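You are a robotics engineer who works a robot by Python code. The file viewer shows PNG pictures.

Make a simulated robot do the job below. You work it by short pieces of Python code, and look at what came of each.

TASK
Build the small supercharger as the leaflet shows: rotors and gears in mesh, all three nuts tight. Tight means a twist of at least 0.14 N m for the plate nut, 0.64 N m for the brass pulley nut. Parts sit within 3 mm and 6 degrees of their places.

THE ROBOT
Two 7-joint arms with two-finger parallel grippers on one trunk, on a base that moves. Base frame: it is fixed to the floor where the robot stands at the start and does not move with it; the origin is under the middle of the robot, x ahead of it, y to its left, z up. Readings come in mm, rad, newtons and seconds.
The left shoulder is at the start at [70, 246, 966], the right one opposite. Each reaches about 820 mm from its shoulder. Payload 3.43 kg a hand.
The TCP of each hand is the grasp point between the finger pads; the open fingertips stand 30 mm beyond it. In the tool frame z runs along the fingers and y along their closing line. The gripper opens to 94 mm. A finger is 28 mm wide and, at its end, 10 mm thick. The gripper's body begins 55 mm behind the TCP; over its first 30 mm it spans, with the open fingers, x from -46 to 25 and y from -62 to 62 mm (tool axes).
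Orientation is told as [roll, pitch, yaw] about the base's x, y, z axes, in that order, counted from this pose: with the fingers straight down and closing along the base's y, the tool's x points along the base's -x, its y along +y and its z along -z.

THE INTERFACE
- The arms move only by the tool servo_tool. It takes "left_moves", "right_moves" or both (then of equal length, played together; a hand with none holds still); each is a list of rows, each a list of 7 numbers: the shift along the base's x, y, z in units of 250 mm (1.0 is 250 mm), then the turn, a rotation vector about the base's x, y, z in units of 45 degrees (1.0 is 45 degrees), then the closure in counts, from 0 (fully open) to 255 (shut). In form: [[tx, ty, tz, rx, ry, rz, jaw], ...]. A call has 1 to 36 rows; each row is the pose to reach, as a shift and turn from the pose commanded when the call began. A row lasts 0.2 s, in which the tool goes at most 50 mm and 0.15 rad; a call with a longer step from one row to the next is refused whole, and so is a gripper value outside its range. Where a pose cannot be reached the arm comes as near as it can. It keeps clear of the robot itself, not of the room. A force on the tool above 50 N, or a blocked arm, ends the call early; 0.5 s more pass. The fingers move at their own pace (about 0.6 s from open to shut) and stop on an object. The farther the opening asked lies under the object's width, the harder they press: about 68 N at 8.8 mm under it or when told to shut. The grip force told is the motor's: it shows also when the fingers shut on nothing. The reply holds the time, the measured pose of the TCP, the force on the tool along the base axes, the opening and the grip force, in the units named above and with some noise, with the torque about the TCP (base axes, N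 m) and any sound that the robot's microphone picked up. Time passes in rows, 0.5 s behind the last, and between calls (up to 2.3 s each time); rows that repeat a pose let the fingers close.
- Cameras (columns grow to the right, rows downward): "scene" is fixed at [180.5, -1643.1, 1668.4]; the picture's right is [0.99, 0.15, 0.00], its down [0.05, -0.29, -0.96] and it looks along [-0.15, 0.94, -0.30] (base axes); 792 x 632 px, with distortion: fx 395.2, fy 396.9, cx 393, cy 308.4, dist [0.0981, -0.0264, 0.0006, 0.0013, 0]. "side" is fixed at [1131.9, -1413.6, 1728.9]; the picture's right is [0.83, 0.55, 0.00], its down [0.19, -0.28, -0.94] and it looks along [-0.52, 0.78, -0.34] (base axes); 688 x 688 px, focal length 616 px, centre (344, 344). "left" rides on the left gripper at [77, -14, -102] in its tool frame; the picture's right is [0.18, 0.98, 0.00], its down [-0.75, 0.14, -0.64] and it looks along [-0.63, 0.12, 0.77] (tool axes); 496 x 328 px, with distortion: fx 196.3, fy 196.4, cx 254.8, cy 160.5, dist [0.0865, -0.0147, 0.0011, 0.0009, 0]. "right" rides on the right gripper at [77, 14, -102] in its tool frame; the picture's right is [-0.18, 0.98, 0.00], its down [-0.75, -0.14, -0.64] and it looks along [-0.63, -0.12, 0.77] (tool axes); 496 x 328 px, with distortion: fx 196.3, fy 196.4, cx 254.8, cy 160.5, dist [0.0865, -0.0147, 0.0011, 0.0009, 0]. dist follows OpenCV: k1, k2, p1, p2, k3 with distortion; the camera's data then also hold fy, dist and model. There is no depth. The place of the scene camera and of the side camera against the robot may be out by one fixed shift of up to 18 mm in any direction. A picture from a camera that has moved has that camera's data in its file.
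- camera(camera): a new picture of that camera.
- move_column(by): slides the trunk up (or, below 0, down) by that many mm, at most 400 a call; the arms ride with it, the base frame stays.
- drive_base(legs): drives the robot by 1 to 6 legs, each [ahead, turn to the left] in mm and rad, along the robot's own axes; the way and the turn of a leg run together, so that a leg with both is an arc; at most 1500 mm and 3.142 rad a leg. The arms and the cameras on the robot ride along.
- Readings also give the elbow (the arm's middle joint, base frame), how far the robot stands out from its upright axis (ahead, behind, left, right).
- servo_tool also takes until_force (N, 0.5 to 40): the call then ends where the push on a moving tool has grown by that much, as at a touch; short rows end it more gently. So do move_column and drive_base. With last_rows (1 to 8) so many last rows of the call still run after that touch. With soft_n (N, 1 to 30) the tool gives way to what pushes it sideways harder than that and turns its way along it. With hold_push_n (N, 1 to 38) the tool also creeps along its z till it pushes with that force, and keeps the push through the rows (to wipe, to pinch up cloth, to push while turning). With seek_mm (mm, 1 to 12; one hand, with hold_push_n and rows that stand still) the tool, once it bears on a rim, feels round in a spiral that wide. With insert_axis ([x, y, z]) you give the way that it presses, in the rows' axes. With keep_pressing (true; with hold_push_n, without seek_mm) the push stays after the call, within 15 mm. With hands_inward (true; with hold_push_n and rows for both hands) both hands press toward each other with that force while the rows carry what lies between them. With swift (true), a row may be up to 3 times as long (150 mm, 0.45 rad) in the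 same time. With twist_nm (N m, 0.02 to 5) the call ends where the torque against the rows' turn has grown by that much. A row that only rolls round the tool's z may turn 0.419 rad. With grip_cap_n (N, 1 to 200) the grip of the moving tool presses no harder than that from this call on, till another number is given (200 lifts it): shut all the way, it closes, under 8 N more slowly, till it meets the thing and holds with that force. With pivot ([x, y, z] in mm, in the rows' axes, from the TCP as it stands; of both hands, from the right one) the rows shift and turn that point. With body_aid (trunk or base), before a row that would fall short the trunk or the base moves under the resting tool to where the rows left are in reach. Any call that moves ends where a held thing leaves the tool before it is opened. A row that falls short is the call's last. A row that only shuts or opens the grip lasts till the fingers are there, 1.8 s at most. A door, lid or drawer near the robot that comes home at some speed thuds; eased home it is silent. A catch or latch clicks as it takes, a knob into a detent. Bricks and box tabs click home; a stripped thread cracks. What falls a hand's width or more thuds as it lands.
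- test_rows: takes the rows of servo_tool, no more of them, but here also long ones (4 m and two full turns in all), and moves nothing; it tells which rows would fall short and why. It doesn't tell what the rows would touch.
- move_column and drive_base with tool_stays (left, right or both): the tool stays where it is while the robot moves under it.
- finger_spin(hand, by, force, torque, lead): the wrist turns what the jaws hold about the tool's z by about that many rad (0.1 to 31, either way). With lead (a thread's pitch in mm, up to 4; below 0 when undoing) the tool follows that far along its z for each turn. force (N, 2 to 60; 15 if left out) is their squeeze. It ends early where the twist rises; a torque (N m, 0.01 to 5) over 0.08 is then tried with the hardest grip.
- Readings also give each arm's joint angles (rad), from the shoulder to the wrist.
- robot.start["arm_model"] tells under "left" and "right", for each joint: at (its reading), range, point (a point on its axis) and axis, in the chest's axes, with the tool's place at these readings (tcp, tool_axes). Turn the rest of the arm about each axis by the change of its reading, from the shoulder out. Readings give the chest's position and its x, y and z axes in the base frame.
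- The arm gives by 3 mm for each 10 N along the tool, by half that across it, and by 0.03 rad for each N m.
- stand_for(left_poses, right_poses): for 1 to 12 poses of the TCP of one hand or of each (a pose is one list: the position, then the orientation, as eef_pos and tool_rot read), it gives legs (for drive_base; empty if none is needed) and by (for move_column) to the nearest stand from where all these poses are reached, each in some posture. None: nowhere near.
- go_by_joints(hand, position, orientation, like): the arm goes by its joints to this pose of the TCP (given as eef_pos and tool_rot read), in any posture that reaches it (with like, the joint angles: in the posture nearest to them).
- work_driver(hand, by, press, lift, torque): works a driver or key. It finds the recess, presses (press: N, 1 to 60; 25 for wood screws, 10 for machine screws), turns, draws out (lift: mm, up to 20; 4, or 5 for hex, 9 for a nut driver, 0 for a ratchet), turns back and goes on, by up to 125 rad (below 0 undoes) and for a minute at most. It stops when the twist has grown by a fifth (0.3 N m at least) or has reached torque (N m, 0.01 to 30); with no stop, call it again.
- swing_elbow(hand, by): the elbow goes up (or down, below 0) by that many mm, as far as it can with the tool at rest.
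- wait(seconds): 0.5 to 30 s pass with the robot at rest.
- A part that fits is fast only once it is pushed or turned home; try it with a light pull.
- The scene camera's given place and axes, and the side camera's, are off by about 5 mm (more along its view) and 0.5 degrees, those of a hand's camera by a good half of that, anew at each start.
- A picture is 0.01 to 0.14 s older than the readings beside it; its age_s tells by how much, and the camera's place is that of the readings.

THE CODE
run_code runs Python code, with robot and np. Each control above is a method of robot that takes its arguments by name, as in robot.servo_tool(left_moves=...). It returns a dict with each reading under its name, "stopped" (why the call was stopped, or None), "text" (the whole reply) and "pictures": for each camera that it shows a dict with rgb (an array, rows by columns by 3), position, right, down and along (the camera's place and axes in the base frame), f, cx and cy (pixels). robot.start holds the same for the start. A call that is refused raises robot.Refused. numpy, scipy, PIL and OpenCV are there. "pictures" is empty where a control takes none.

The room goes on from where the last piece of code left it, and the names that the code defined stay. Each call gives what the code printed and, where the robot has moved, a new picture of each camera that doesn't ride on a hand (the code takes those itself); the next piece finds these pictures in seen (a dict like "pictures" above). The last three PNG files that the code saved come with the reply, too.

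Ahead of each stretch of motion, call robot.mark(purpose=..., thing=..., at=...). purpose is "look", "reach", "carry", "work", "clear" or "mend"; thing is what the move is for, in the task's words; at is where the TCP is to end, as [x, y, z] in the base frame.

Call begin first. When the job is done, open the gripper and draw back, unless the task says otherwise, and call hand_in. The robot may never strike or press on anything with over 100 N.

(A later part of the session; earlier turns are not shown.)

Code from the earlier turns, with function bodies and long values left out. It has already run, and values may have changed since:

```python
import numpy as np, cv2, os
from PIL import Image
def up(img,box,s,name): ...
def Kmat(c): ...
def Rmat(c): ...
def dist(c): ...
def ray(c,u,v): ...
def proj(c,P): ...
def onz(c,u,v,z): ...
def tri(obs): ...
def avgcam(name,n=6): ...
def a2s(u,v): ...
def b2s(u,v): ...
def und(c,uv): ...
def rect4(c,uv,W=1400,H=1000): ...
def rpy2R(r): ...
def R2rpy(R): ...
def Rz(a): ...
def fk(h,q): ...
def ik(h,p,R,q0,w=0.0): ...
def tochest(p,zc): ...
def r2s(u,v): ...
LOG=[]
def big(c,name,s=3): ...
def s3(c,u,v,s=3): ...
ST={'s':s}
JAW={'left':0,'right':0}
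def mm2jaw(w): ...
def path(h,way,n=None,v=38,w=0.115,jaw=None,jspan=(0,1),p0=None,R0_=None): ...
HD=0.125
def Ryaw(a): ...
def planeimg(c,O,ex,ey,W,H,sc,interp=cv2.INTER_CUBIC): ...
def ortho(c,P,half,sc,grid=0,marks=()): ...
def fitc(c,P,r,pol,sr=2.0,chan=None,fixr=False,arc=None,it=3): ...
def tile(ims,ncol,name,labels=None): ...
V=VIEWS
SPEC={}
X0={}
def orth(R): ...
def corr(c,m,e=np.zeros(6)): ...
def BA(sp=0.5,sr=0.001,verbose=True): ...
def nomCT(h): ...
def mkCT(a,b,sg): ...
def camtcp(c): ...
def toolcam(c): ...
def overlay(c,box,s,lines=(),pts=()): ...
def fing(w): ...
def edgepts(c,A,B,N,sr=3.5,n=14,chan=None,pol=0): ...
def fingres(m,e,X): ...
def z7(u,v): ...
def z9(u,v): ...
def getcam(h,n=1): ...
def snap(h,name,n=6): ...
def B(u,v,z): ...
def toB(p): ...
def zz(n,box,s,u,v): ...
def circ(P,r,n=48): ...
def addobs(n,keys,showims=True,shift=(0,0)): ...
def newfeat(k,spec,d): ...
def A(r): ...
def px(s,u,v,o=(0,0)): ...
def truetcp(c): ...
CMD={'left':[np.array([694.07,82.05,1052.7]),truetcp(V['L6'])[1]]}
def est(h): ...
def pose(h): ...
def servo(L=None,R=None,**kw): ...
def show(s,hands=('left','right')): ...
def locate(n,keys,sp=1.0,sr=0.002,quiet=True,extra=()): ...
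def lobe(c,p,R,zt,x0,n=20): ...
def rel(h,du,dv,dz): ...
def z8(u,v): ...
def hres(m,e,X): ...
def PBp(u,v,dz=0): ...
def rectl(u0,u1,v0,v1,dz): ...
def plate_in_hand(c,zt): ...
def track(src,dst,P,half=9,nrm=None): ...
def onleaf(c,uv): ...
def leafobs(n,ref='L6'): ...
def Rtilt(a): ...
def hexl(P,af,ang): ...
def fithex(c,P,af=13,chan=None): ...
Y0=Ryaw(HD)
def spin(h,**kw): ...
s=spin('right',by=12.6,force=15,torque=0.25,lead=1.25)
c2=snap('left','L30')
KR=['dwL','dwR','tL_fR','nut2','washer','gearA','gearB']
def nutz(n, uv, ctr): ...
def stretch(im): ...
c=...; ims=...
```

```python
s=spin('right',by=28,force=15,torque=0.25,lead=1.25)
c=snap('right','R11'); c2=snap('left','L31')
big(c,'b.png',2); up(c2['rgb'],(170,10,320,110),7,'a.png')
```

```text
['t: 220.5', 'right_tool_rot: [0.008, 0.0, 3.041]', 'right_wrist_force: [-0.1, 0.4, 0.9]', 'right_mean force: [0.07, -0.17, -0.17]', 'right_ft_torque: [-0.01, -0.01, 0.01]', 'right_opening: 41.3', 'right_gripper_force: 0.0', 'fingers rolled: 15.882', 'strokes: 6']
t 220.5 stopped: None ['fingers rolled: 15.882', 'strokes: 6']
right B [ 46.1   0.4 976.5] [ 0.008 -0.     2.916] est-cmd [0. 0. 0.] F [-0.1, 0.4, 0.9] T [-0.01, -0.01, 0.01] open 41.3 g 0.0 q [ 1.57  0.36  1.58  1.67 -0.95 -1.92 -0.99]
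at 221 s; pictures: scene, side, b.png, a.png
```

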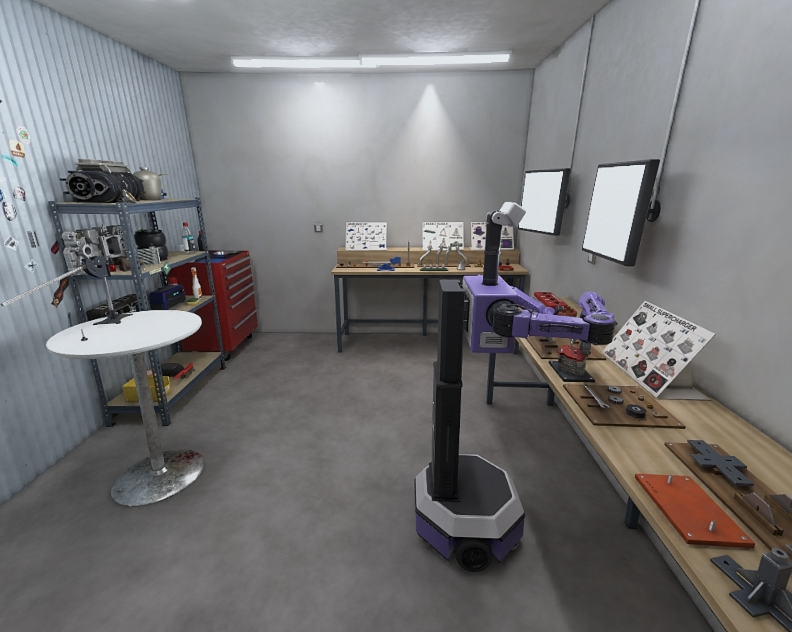

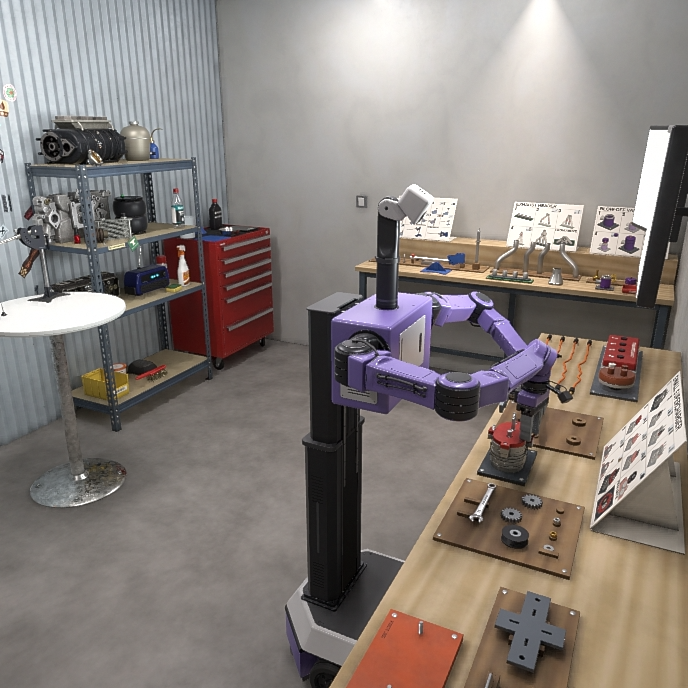

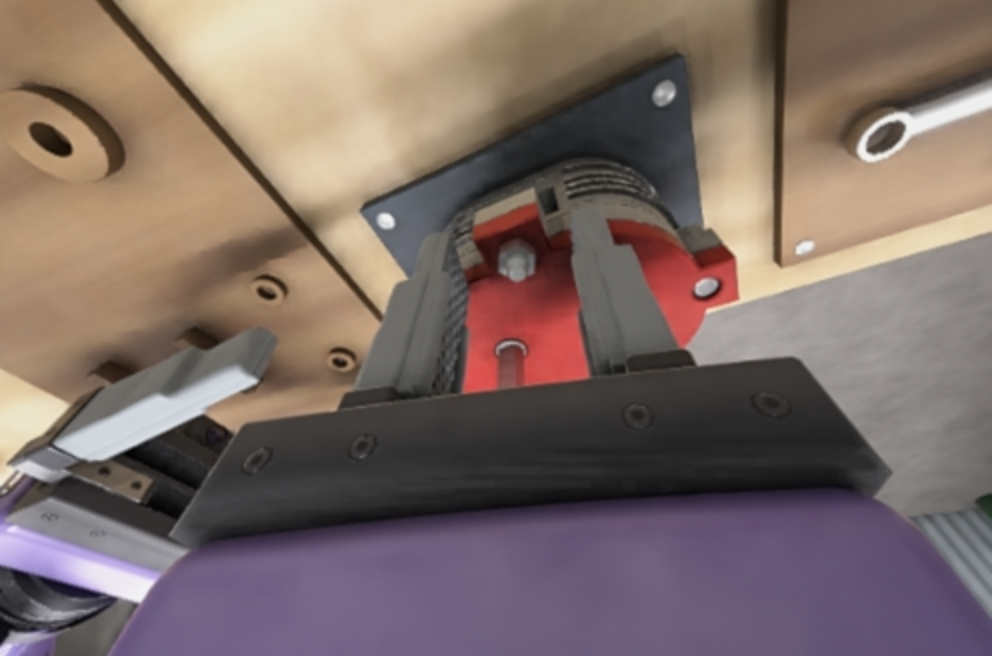

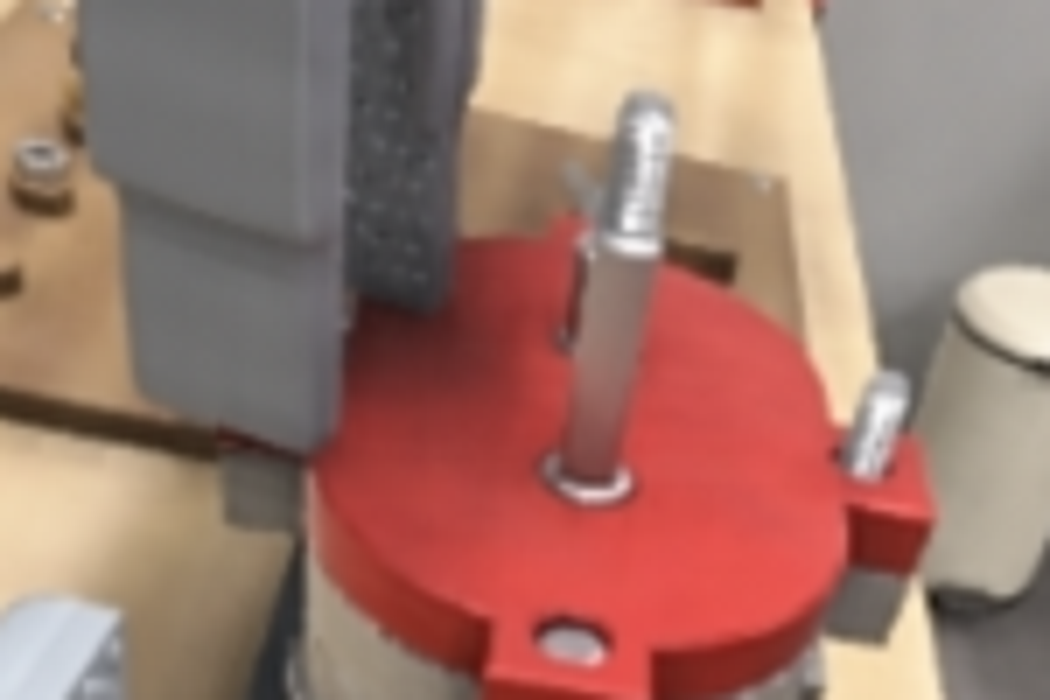

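```python
print(s['text']); print({k:v for k,v in s.items() if not k.startswith(('left','right','text'))})
p,R=locate('R11',['b_fL','b_fR','dwR','tR_nL'])
c=dict(V['R11']); c['rgb']=np.clip(c['rgb']*1.8,0,255).astype(np.uint8)
tile([overlay(c,(228,95,298,155),12,[hexl(B(46,0,952.5),13,0.0),circ(B(46,0,958.8),3),[B(58,13,945.5),B(58,-13,945.5),B(41,-13,945.5)]]),overlay(c,(228,95,298,155),12)],2,'a.png')
```

```text
t: 220.5
left_eef_pos: [678.0, 201.7, 963.4]
left_tool_rot: [-0.027, 1.384, 1.665]
left_wrist_force: [0.6, 0.6, 0.3]
left_mean force: [-0.16, 0.16, 0.14]
left_ft_torque: [0.0, -0.03, -0.01]
left_opening: 93.9
left_gripper_force: 0.0
left_joint angles: [1.213, 1.274, 1.464, 1.977, 2.705, 0.925, -2.149]
left_elbow: [388.8, 551.8, 1127.6]
right_eef_pos: [743.5, 66.5, 977.4]
right_tool_rot: [0.008, 0.0, 3.041]
right_wrist_force: [-0.1, 0.4, 0.9]
right_mean force: [0.07, -0.17, -0.17]
right_ft_torque: [-0.01, -0.01, 0.01]
right_opening: 41.3
right_gripper_force: 0.0
right_joint angles: [1.566, 0.363, 1.576, 1.674, -0.951, -1.925, -0.986]
right_elbow: [666.2, -258.8, 1167.1]
trunk travel left (down, up): [-746.0, 94.0]
robot x, y, heading: [282.4, 15.2, 0.124]
stands out: [566.0, 272.0, 583.0, 380.0]
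chest position: [279.8, 17.4, 1167.3]
chest axes: [[0.9925, 0.1224, -0.0001], [-0.1224, 0.9925, -0.0001], [0.0001, 0.0002, 1.0]]
fingers rolled: 15.882
strokes: 6
{'stopped': None, 't': 220.5, 'trunk travel left (down, up)': [-746.0, 94.0], 'robot x, y, heading': [282.4, 15.2, 0.124], 'stands out': [566.0, 272.0, 583.0, 380.0], 'chest position': [279.8, 17.4, 1167.3], 'chest axes': [[0.9925, 0.1224, -0.0001], [-0.1224, 0.9925, -0.0001], [0.0001, 0.0002, 1.0]], 'fingers rolled': 15.882, 'strokes': 6, 'pictures': {}}
R11 TCP B [ 47.11  -0.34 976.77] [ 0.0061 -0.      2.9151] vs cmd [ 1.   -0.73  0.3 ] [('b_fL', 4.9, [-0.2, -0.2]), ('b_fR', 5.0, [-0.1, -0.0]), ('dwR', 5.1, [0.1, -0.0]), ('tR_nL', 4.6, [-0.4, 0.1])]
at 221 s; pictures: a.png
```

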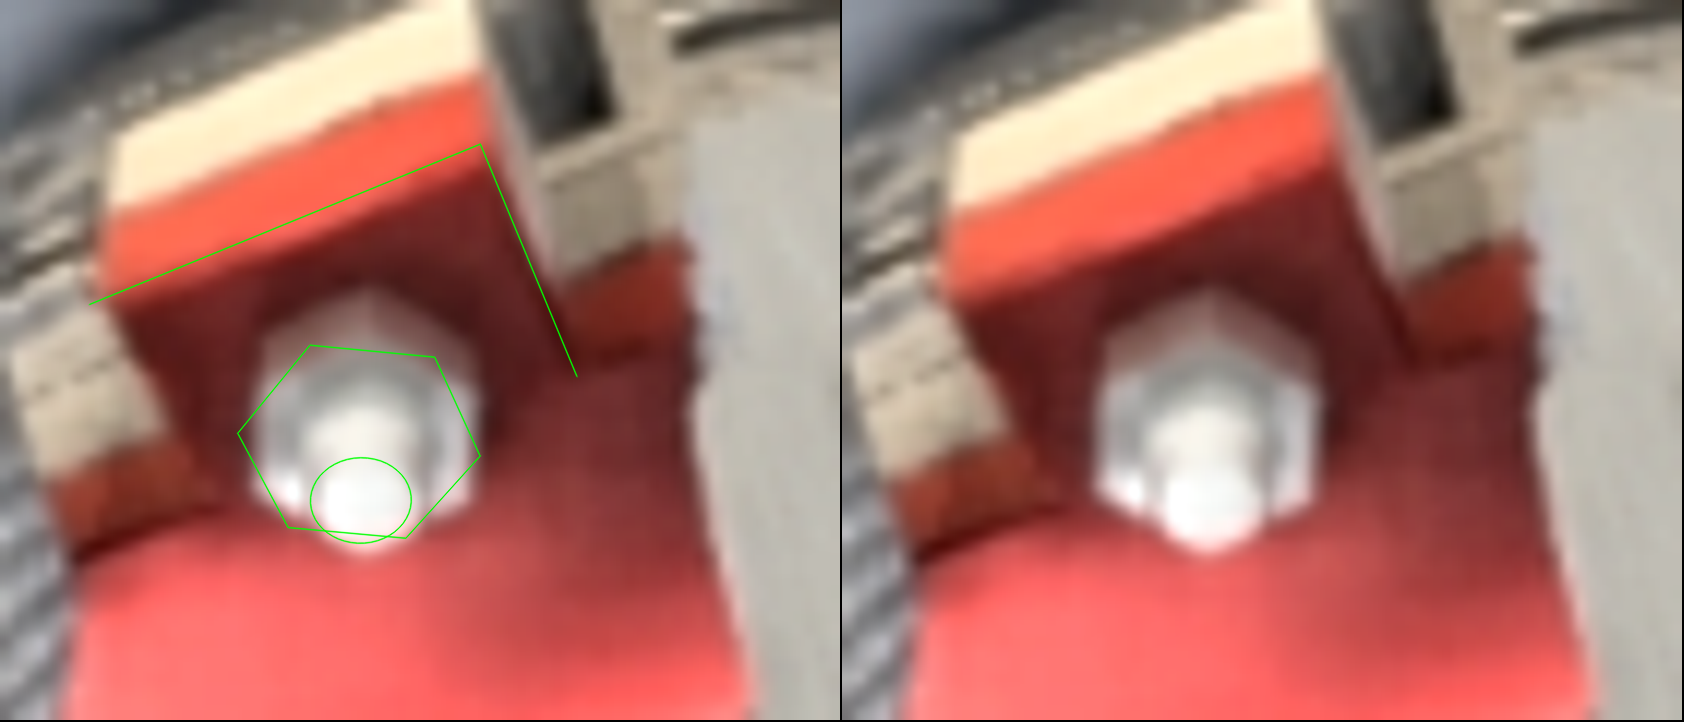

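```python
CMD['right']=[p.copy(),R.copy()]
robot.mark(purpose='work',thing='plate nut',at=list(B(46,0,978)))
s=servo(R=path('right',[(B(46.2,0,978.6),Ryaw(HD+2.915))],n=2,jaw=mm2jaw(22))); show(s,['right'])
s=spin('right',by=9,force=15,torque=0.25,lead=1.25); print(s['text'][-400:])
c=snap('right','R12'); c2=snap('left','L32')
big(c,'b.png',2); up(c2['rgb'],(170,10,320,110),7,'a.png')
```

```text
t 221.8 stopped: None []
right B [ 45.3   0.8 977.9] [0.008 0.001 2.916] est-cmd [-0.9  0.8 -0.7] F [0.1, 1.1, -0.6] T [0.01, 0.04, 0.03] open 21.6 g 0.0 q [ 1.57  0.36  1.57  1.68 -0.95 -1.93 -0.98]
['t: 253.7', 'right_tool_rot: [0.0, 0.0, 0.328]', 'right_wrist_force: [-0.1, 0.0, -0.1]', 'right_mean force: [-0.2, -0.11, 0.44]', 'right_ft_torque: [0.0, -0.01, -0.01]', 'right_opening: 22.5', 'right_gripper_force: 0.0', 'fingers rolled: 9.006', 'strokes: 4']
t 253.7 stopped: None ['fingers rolled: 9.006', 'strokes: 4']
right B [ 48.9   1.1 976.6] [0.    0.    0.203] est-cmd [0. 0. 0.] F [-0.1, 0.0, -0.1] T [0.0, -0.01, -0.01] open 22.5 g 0.0 q [ 2.31  0.04  0.75  1.67 -0.4  -1.1   1.09]
: 0.0
right_joint angles: [2.307, 0.035, 0.75, 1.67, -0.403, -1.1, 1.093]
right_elbow: [605.5, -181.5, 1345.6]
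trunk travel left (down, up): [-747.0, 93.0]
robot x, y, heading: [282.4, 15.2, 0.124]
stands out: [524.0, 272.0, 583.0, 315.0]
chest position: [279.2, 17.7, 1167.9]
chest axes: [[0.9925, 0.1224, -0.0001], [-0.1224, 0.9925, -0.0002], [0.0001, 0.0002, 1.0]]
fingers rolled: 9.006
strokes: 4
at 254 s; pictures: scene, side, b.png, a.png
```

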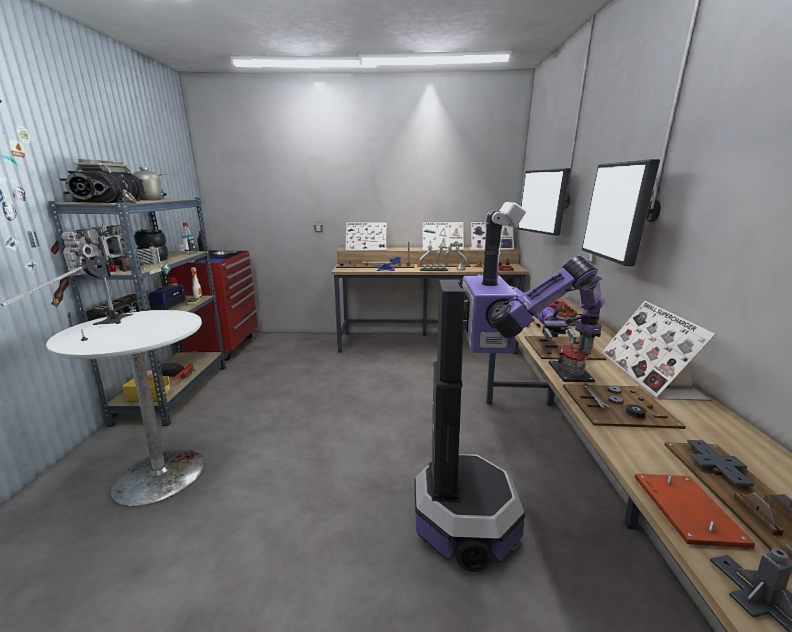

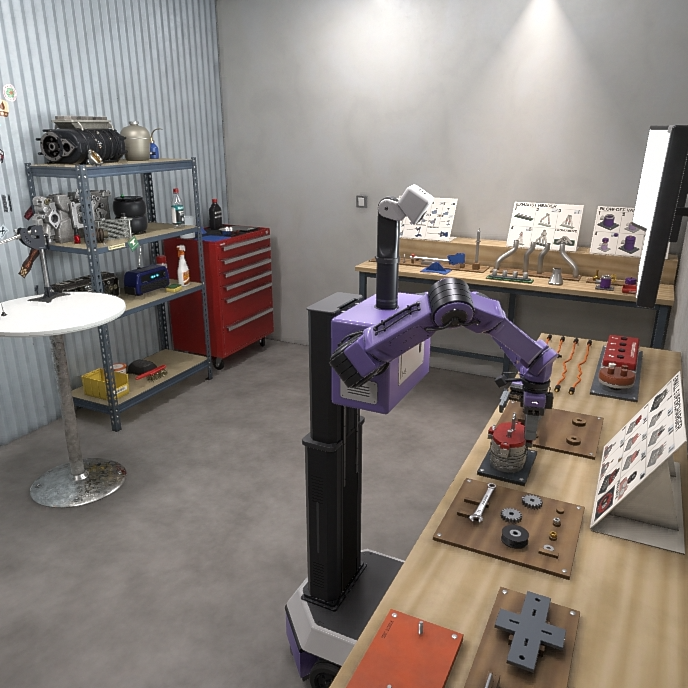

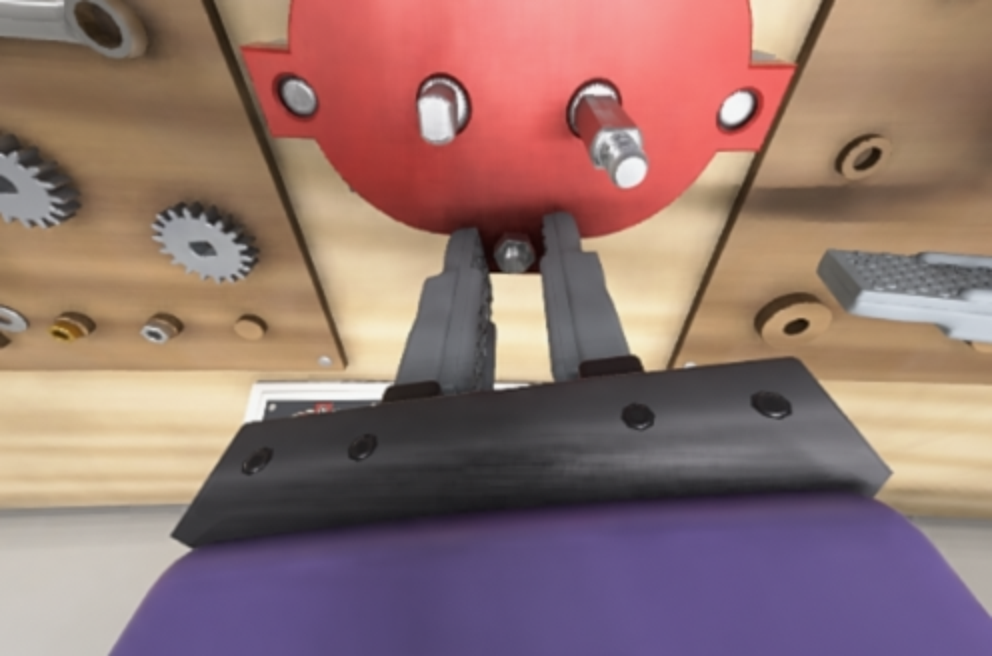

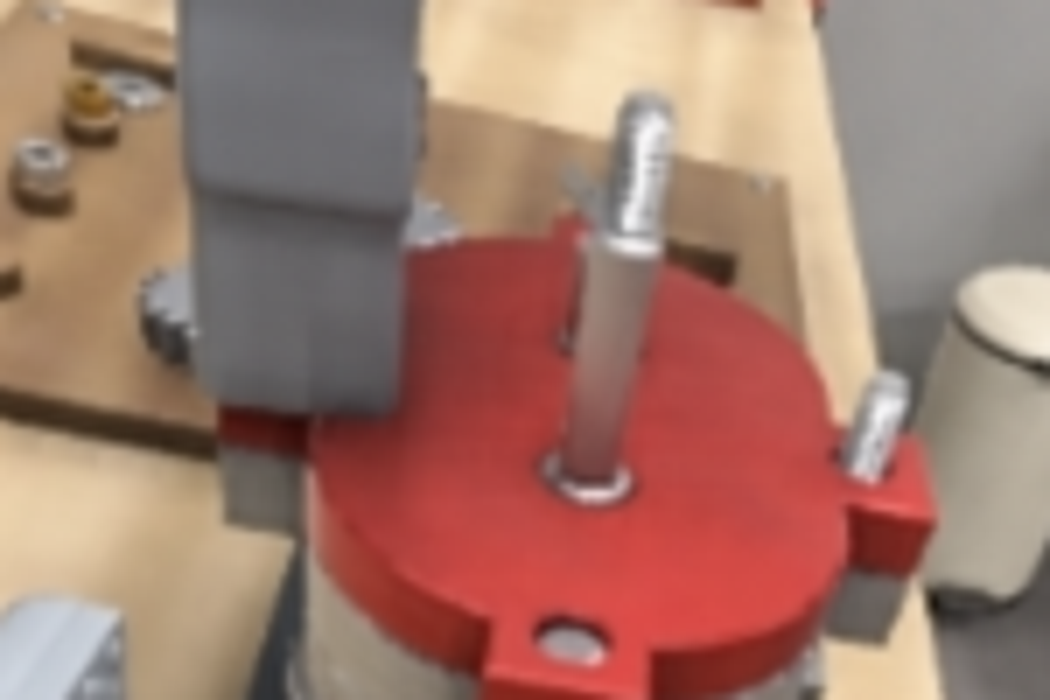

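```python
p,R=locate('R12',['dwL','dwR','nut2','gearB','brass','tR_fL'])
c=dict(V['R12']); c['rgb']=np.clip(c['rgb']*2.6,0,255).astype(np.uint8)
for z in (952,953,954): print(z,fithex(V['R12'],B(46,0,z),chan=(0,.5,.5)),fithex(V['R11'],B(46,0,z),chan=(0,.5,.5)))
a=fithex(V['R12'],B(46,0,952.5),chan=(0,.5,.5))
tile([overlay(c,(238,106,278,146),16,[hexl(B(46,0,952.5),13,a),hexl(B(46,0,945.5),13,a),circ(B(46,0,958.8),3)]),overlay(c,(238,106,278,146),16)],2,'a.png')
```

```text
R12 TCP B [ 47.71   0.81 976.54] [-0.0006  0.0053  0.2082] vs cmd [-1.19 -0.27 -0.03] [('dwL', 5.2, [0.0, -0.4]), ('dwR', 5.3, [-0.0, 1.4]), ('nut2', 3.8, [-0.5, -0.1]), ('gearB', 6.0, [0.1, 0.1]), ('brass', 3.9, [0.3, -0.7]), ('tR_fL', 4.6, [0.1, -0.3])]
952 0.2889610242897907 -0.410546309745186
953 0.22267901020375502 -0.4102061352247139
954 0.5158274770966699 -0.4062473597849967
at 254 s; pictures: a.png
```

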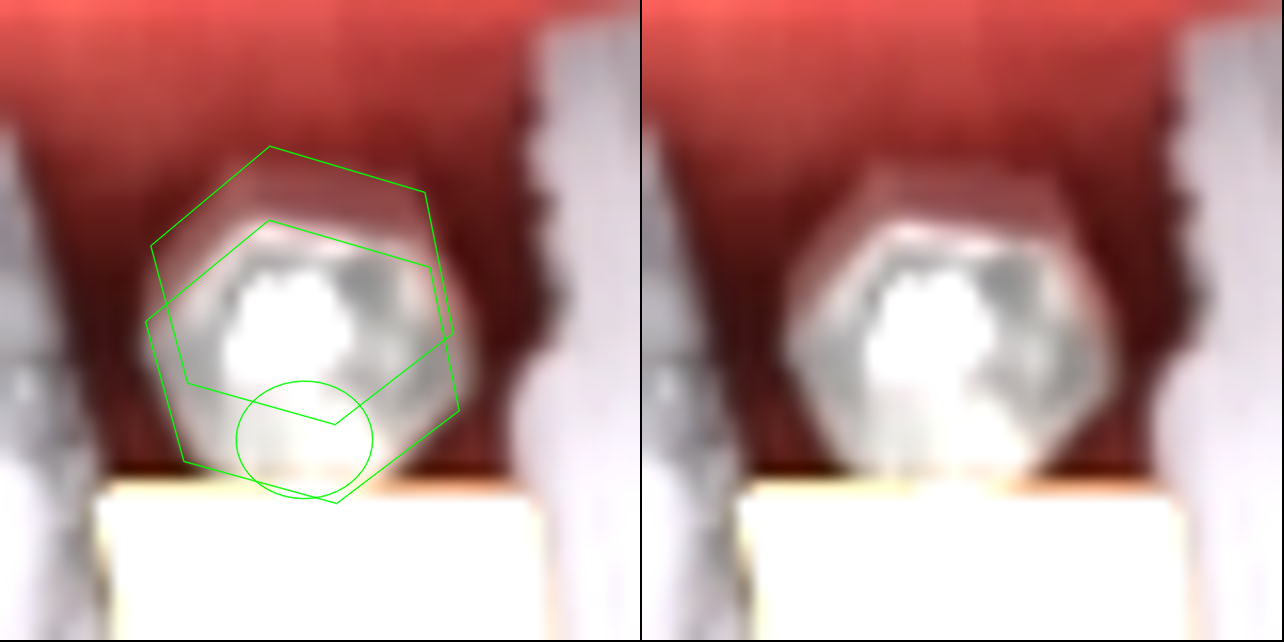

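```python
CMD['right']=[(p+est('right')[0])/2,R.copy()]
robot.mark(purpose='work',thing='plate nut',at=list(B(46,0,978)))
s=servo(R=path('right',[(B(46,0.2,977.8),Ryaw(HD+0.46))],n=4,jaw=255,jspan=(0.6,1))); show(s,['right'])
def roll(h,ang,step,dz=0.0):
    n=int(np.ceil(abs(ang)/step)); return [[0.,0.,float(dz*i/n/250),0.,0.,float(ang*i/n/(np.pi/4)),float(JAW[h])] for i in range(1,n+1)]
if s['right_opening']<13.5:
    s=servo(R=roll('right',-1.2,0.04),twist_nm=0.25); show(s,['right'])
```

```text
t 255.0 stopped: None []
right B [ 46.    0.9 977.8] [ 0.003 -0.01   0.449] est-cmd [-0.   0.7  0. ] F [1.2, -0.1, 0.6] T [-0.14, -0.08, -0.26] open 11.3 g 68.1 q [ 2.29  0.08  0.79  1.69 -0.47 -1.12  0.9 ]
t 255.9 stopped: stopped in row 3 (right hand): the torque grew by the amount asked; the commanded pose is now the measured one ['stopped in row 3 (right hand): the torque grew by the amount asked; the commanded pose is now the measured one']
right B [ 45.8   0.6 978.2] [ 0.002 -0.012  0.419] est-cmd [0. 0. 0.] F [1.8, 0.2, 0.4] T [-0.05, -0.01, -0.21] open 11.3 g 67.5 q [ 2.3   0.07  0.78  1.69 -0.46 -1.11  0.92]
at 256 s; pictures: scene, side
```

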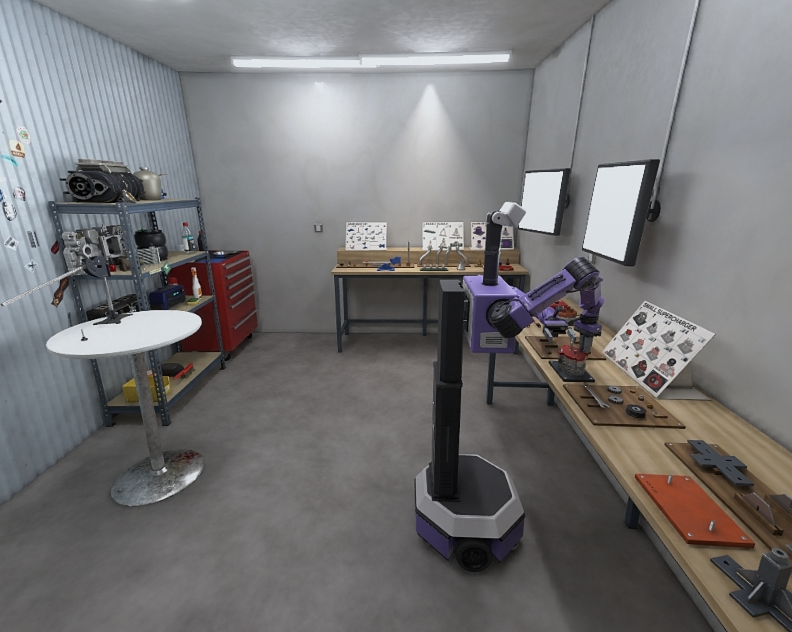

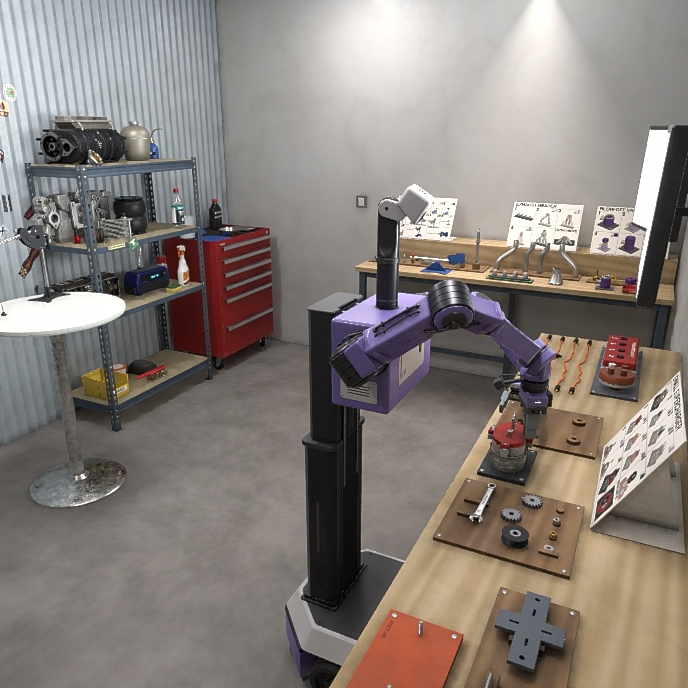

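```python
s=servo(R=roll('right',-0.6,0.025),twist_nm=0.47); show(s,['right'])
```

```text
t 262.2 stopped: None []
right B [ 45.4   0.5 977.7] [-0.    -0.011 -0.154] est-cmd [-0.4 -0.1 -0.5] F [-1.0, -0.1, 0.0] T [-0.02, 0.06, 0.4] open 11.4 g 68.2 q [ 2.39 -0.04  0.68  1.69 -0.29 -1.03  1.36]
at 262 s; pictures: scene, side
```

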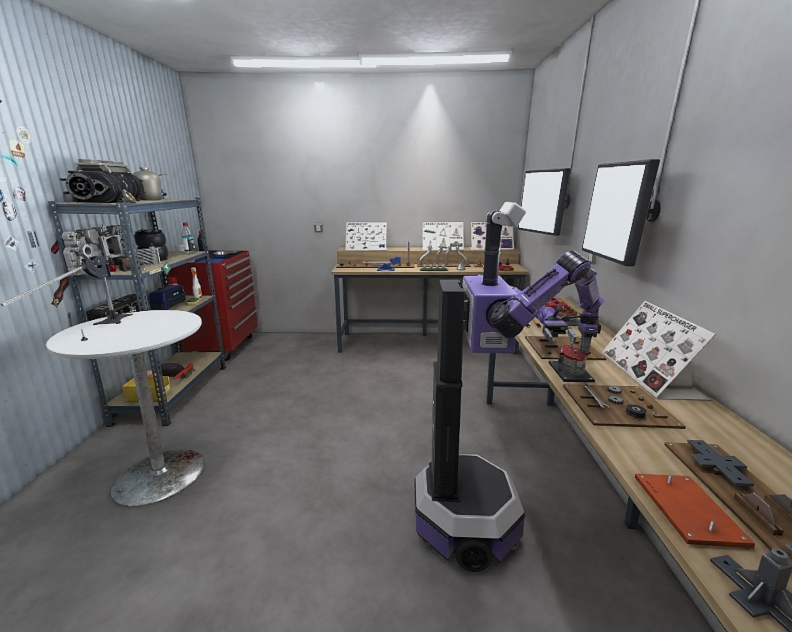

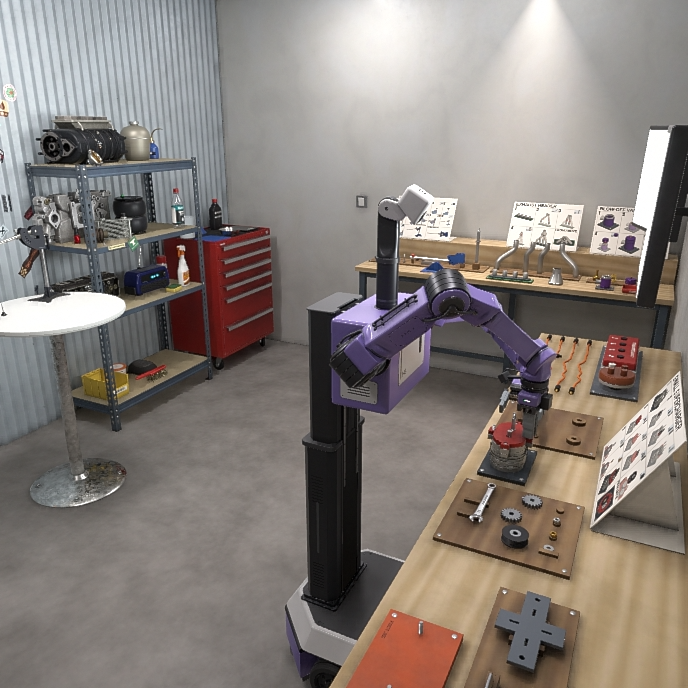

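```python
CMD['right']=[est('right')[0],CMD['right'][1]]
robot.mark(purpose='clear',thing='plate nut',at=list(B(50,-5,1005)))
s=servo(R=path('right',[(pose('right')[0],None)],n=1,jaw=mm2jaw(23)))
N2=X0['nut2']*[1,1,0]; YN=Ryaw(HD+0.235)
robot.mark(purpose='reach',thing='second plate nut',at=list(N2+[0,0,900]))
s=servo(R=path('right',[(rel('right',0,0,22),None),(B(75,-50,1008),Ryaw(HD)),(B(145,-200,965),YN),(N2+[0,0,925],YN),(N2+[0,0,903],YN)],v=36)); show(s,['right'])
c=snap('right','R13'); p,R=locate('R13',['nut2','brass','washer','tR_fR','tR_fL'])
print('nut in tool',(R.T@(X0['nut2']-p)).round(2))
big(c,'a.png',2); up(snap('left','L33')['rgb'],(170,10,320,110),7,'b.png')
```

```text
t 266.4 stopped: None []
right B [ 157.5 -234.2  902.3] [0.    0.001 0.246] est-cmd [-0.4 -0.5 -0.7] F [0.0, 0.3, 0.2] T [0.03, 0.03, 0.0] open 22.8 g 0.0 q [ 2.06  0.45  0.54  1.42 -0.58 -1.12  0.56]
R13 TCP B [ 156.48 -233.9   901.81] [-0.002   0.0039  0.2458] vs cmd [-1.41 -0.14 -1.19] [('nut2', 4.1, [0.2, 0.1]), ('brass', 4.2, [-0.1, -0.3]), ('washer', 10.8, [-0.0, 0.1]), ('tR_fR', 4.9, [-0.1, -0.2]), ('tR_fL', 4.8, [-0.5, -0.6])]
nut in tool [-1.51 -0.15 27.37]
at 266 s; pictures: scene, side, a.png, b.png
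```

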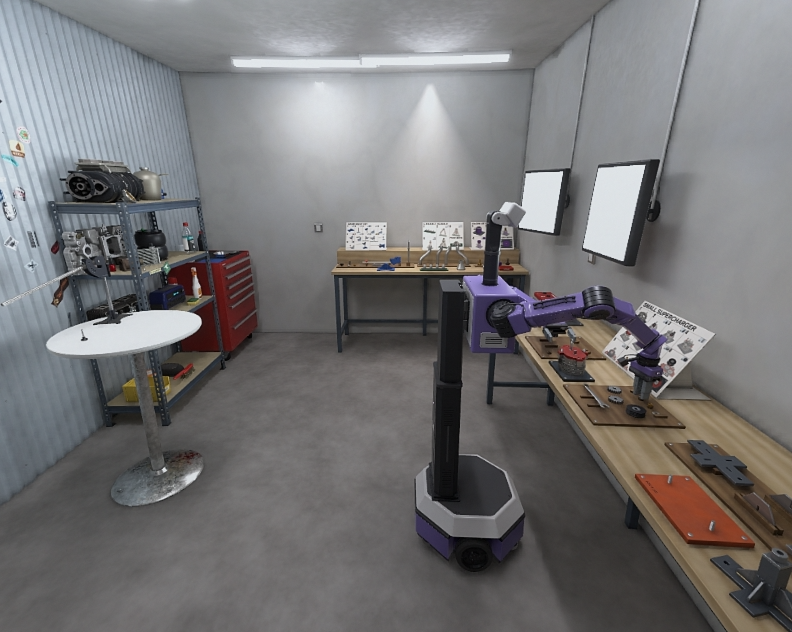

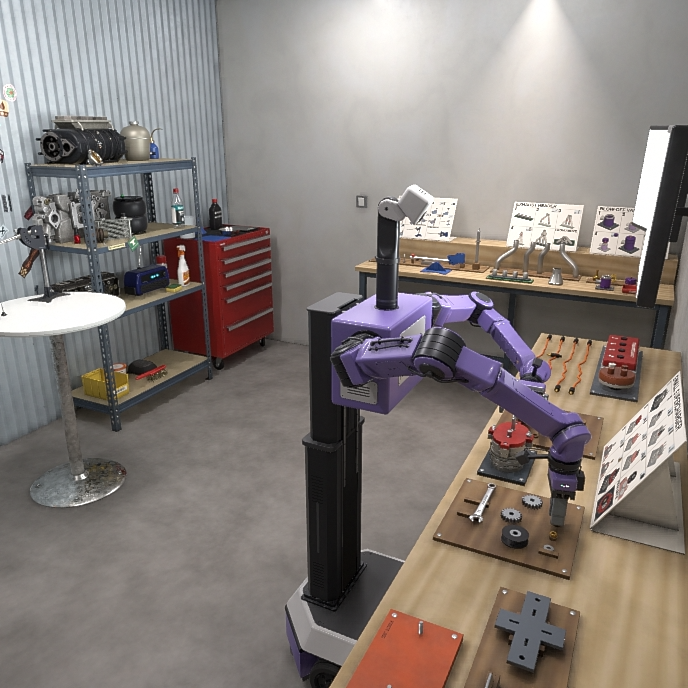

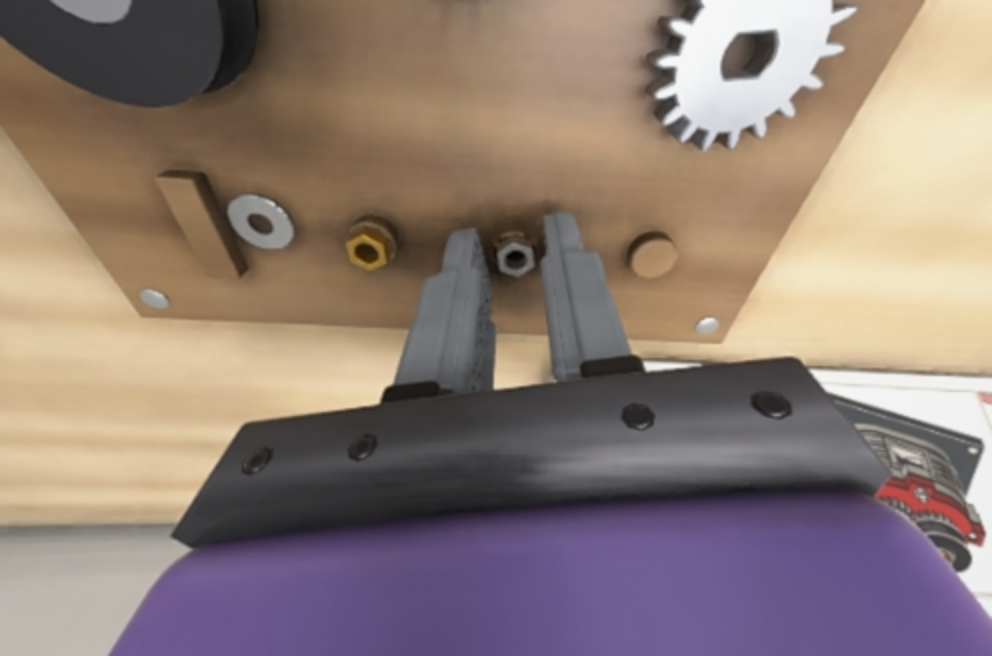

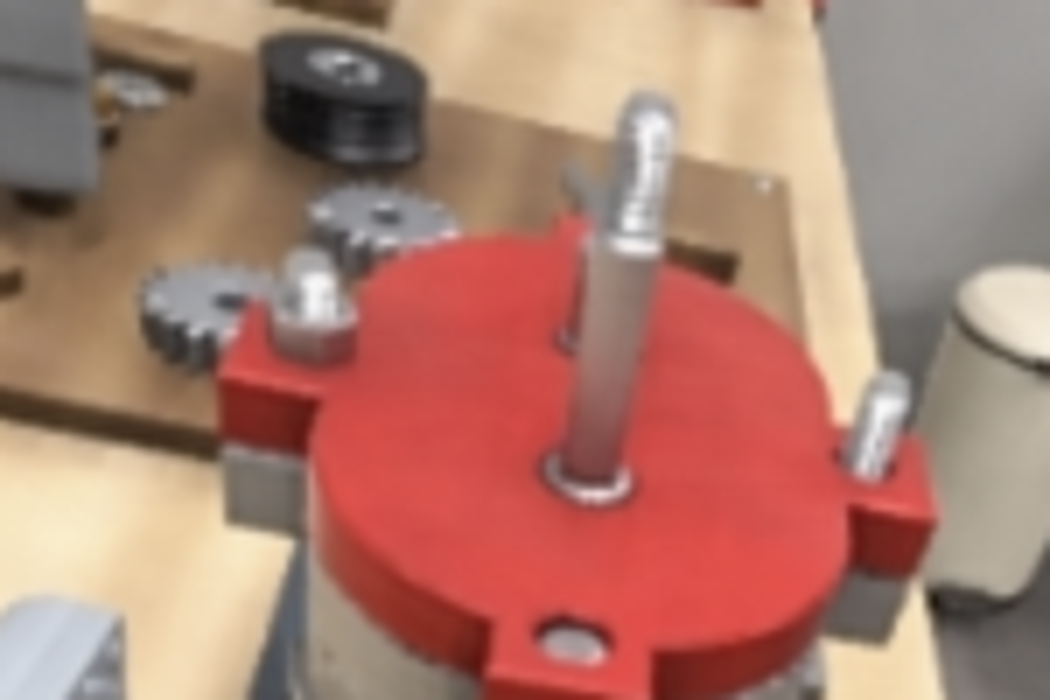

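```python
CMD['right']=[p.copy(),R.copy()]
s=servo(R=path('right',[(N2+[0,0,899.8],YN)],n=3,jaw=255,jspan=(0.45,1))); show(s,['right'])
c=snap('right','R14'); p,R=locate('R14',['brass','washer','tR_fR','tR_fL'])
zt=p[2]-X0['nut2'][2]
q,r,res=fitc(toolcam(c),[0,0,zt],4,-1); print('nut in hand',q.round(2),r,res); NIH=q.copy()
if 10<s['right_opening']<13.6:
    CMD['right'][0]=(p+CMD['right'][0])/2
    YS=Ryaw(HD+2.2)
    robot.mark(purpose='carry',thing='second plate nut',at=list(B(-46,0,996)))
    p0=pose('right')[0]
    rows=path('right',[((p0[0],p0[1],925),YN),(B(90,-165,990),Ryaw(HD+0.9)),(B(-30,-50,1015),Ryaw(HD+1.9)),(B(-46,-3,1008),YS),(B(-46,0,996),YS)],v=40,w=0.135)
    t=robot.test_rows(right_moves=rows)['text']; print(t,len(rows))
    if 'short' not in t:
        s=servo(R=rows); show(s,['right'])
        c=snap('right','R15'); big(c,'b.png',3); up(snap('left','L34')['rgb'],(200,10,350,110),7,'c.png')
```

```text
t 267.3 stopped: None []
right B [ 157.7 -234.6  901.8] [-0.    -0.001  0.238] est-cmd [-0.2 -0.8  2. ] F [0.0, -0.8, 1.2] T [-0.02, -0.01, 0.02] open 11.9 g 68.3 q [ 2.06  0.45  0.54  1.41 -0.58 -1.12  0.56]
R14 TCP B [ 157.56 -234.26  900.96] [-0.0018 -0.0014  0.2381] vs cmd [-0.32 -0.5   1.16] [('brass', 4.1, [0.3, -0.1]), ('washer', 10.8, [0.0, 0.1]), ('tR_fR', 4.9, [-0.4, -0.3]), ('tR_fL', 4.9, [-0.0, -0.6])]
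nut in hand [-1.06  0.11 26.53] 3.96772795320384 0.09963626125996564
every row is in reach 21
t 271.9 stopped: None []
right B [-44.2  -0.6 998.9] [ 0.001 -0.001  2.198] est-cmd [ 1.8 -0.6  2.9] F [0.5, 0.4, 0.5] T [-0.06, -0.01, -0.01] open 11.9 g 67.9 q [ 2.17  0.32  1.1   2.   -0.74 -1.34 -0.37]
at 272 s; pictures: scene, side, b.png, c.png
```

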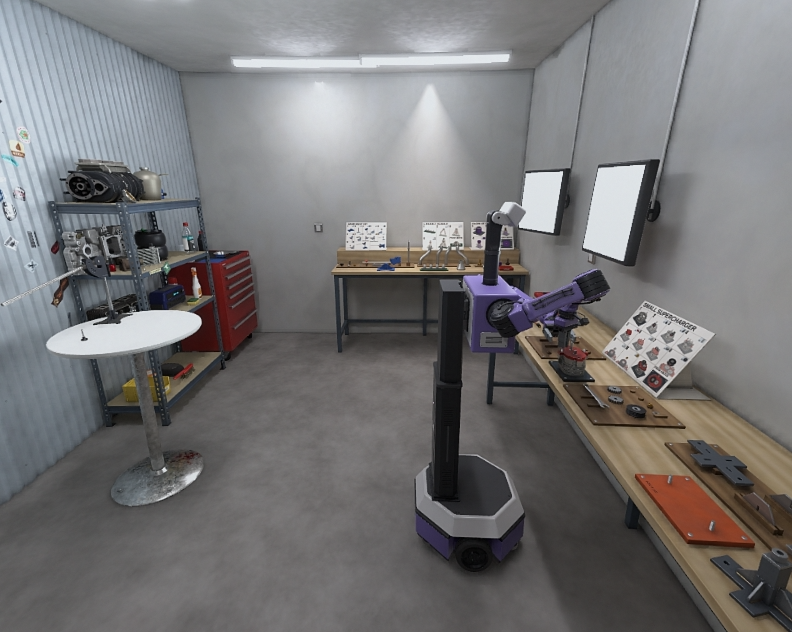

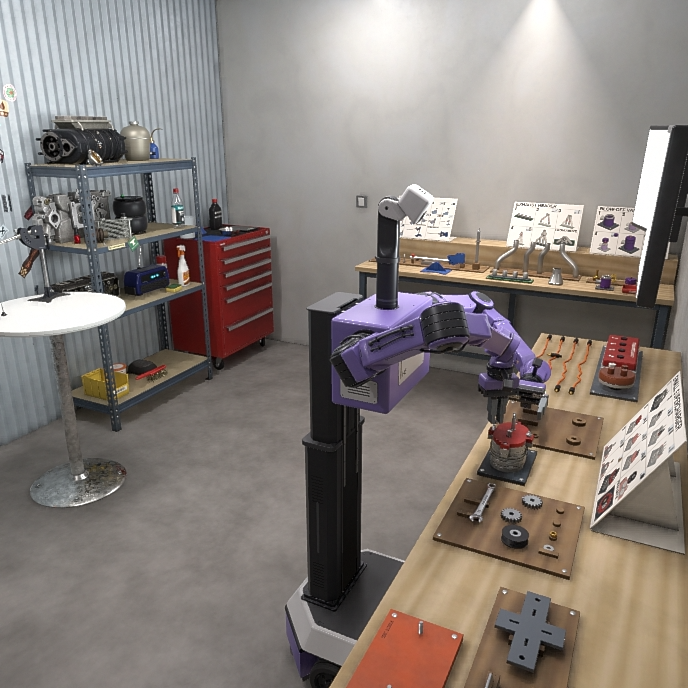

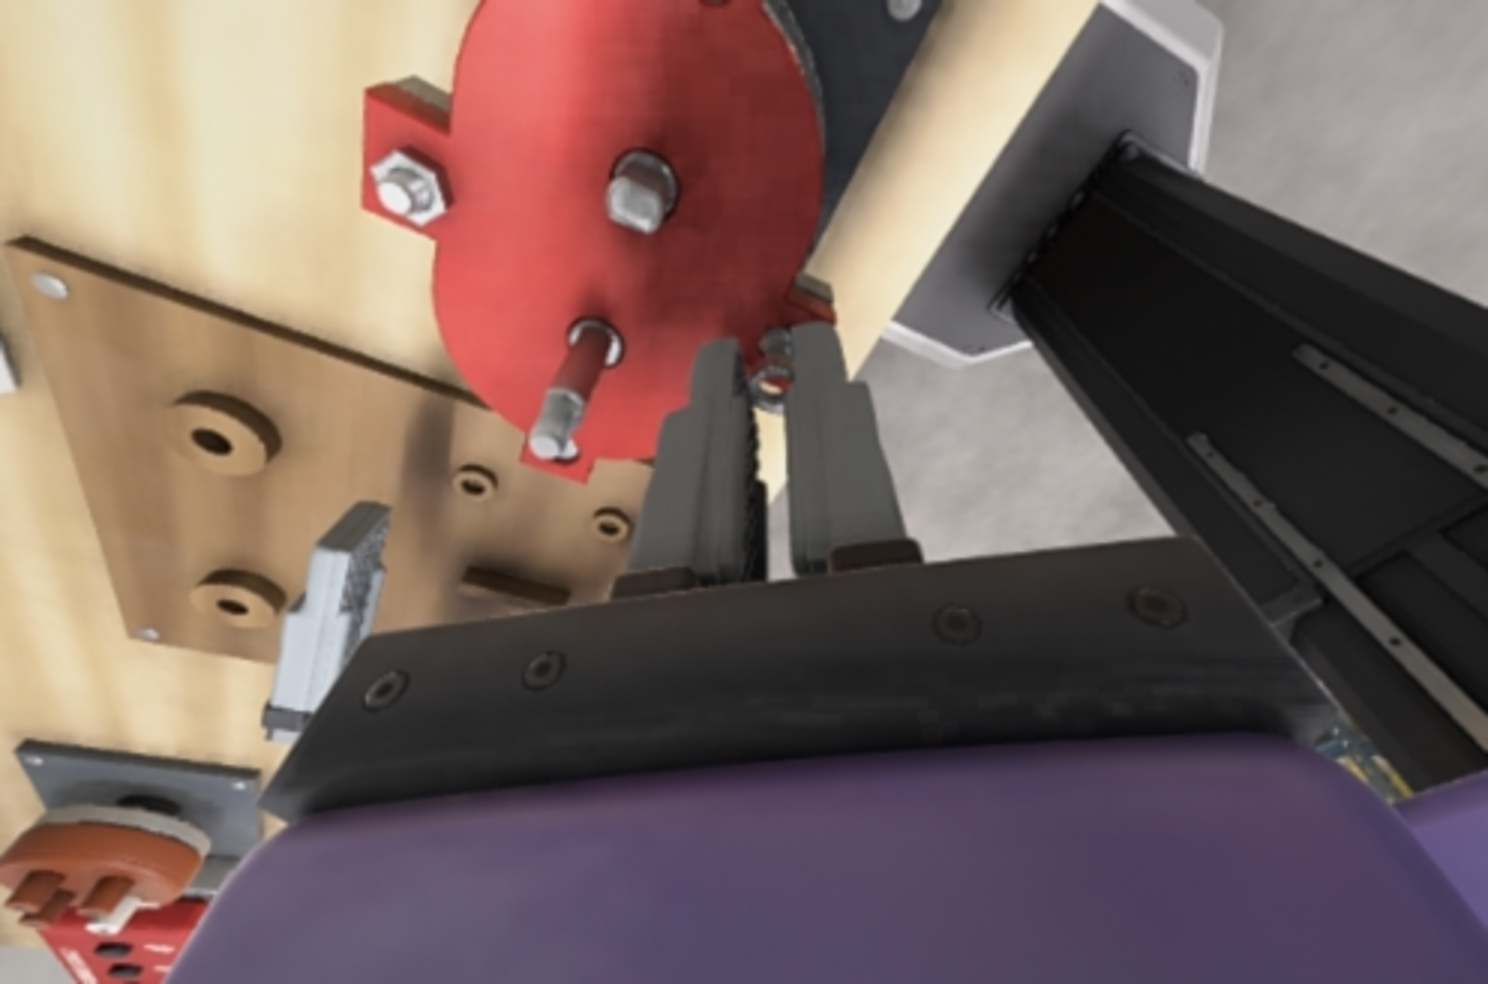

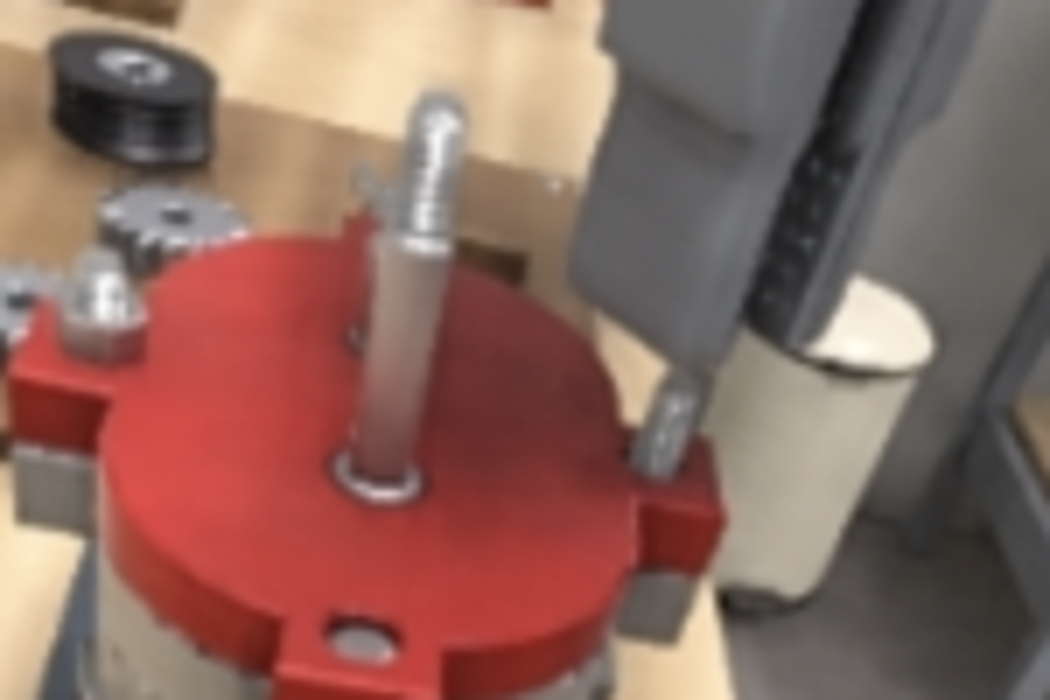

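```python
X0['hsL']=B(0,22,945.5); X0['hsR']=B(0,-22,945.5); SPEC['hsL']=SPEC['hsR']=(7.3,-1,(1,-.5,-.5)); X0['studF']=B(46,0,958.8); X0['studN']=B(-46,0,958.8); SPEC['studF']=SPEC['studN']=(3.0,1,None)
p,R=locate('R15',['hsL','hsR','studF','tL_fR','tL_fL'])
c=dict(V['R15']); c['rgb']=np.clip(c['rgb']*1.7,0,255).astype(np.uint8)
nb=p+R@[-0.6,0.1,33]; print('nut bottom',toB(nb).round(2))
tile([overlay(c,(235,85,285,145),12,[circ(B(-46,0,958.8),3),circ(B(-46,0,957.8),4),circ(B(-46,0,945.5),4.75),[B(-41,-13,945.5),B(-58,-13,945.5),B(-58,13,945.5)]]),overlay(toolcam(c),(235,85,285,145),12,[[(4*np.cos(a)-.6,4*np.sin(a),z) for a in np.linspace(0,6.28,30)] for z in (26,33)]),overlay(c,(235,85,285,145),12)],3,'a.png')
Image.fromarray(overlay(V['R15'],(110,20,240,165),7,[circ(X0['hsL'],7.3),circ(X0['hsR'],7.3),circ(X0['studF'],3),circ(X0['dwL'],5.25)])).save('b.png')
```

```text
R15 TCP B [-44.14  -1.59 998.71] [ 0.0007 -0.0006  2.2007] vs cmd [ 1.86 -1.59  2.71] [('hsL', 7.8, [0.1, 0.3]), ('hsR', 8.6, [-0.2, -0.6]), ('studF', 3.0, [0.1, 0.8]), ('tL_fR', 4.9, [0.4, -0.1]), ('tL_fL', 3.1, [-0.5, -0.1])]
nut bottom [-44.6   -1.17 965.71]
at 272 s; pictures: a.png, b.png
```

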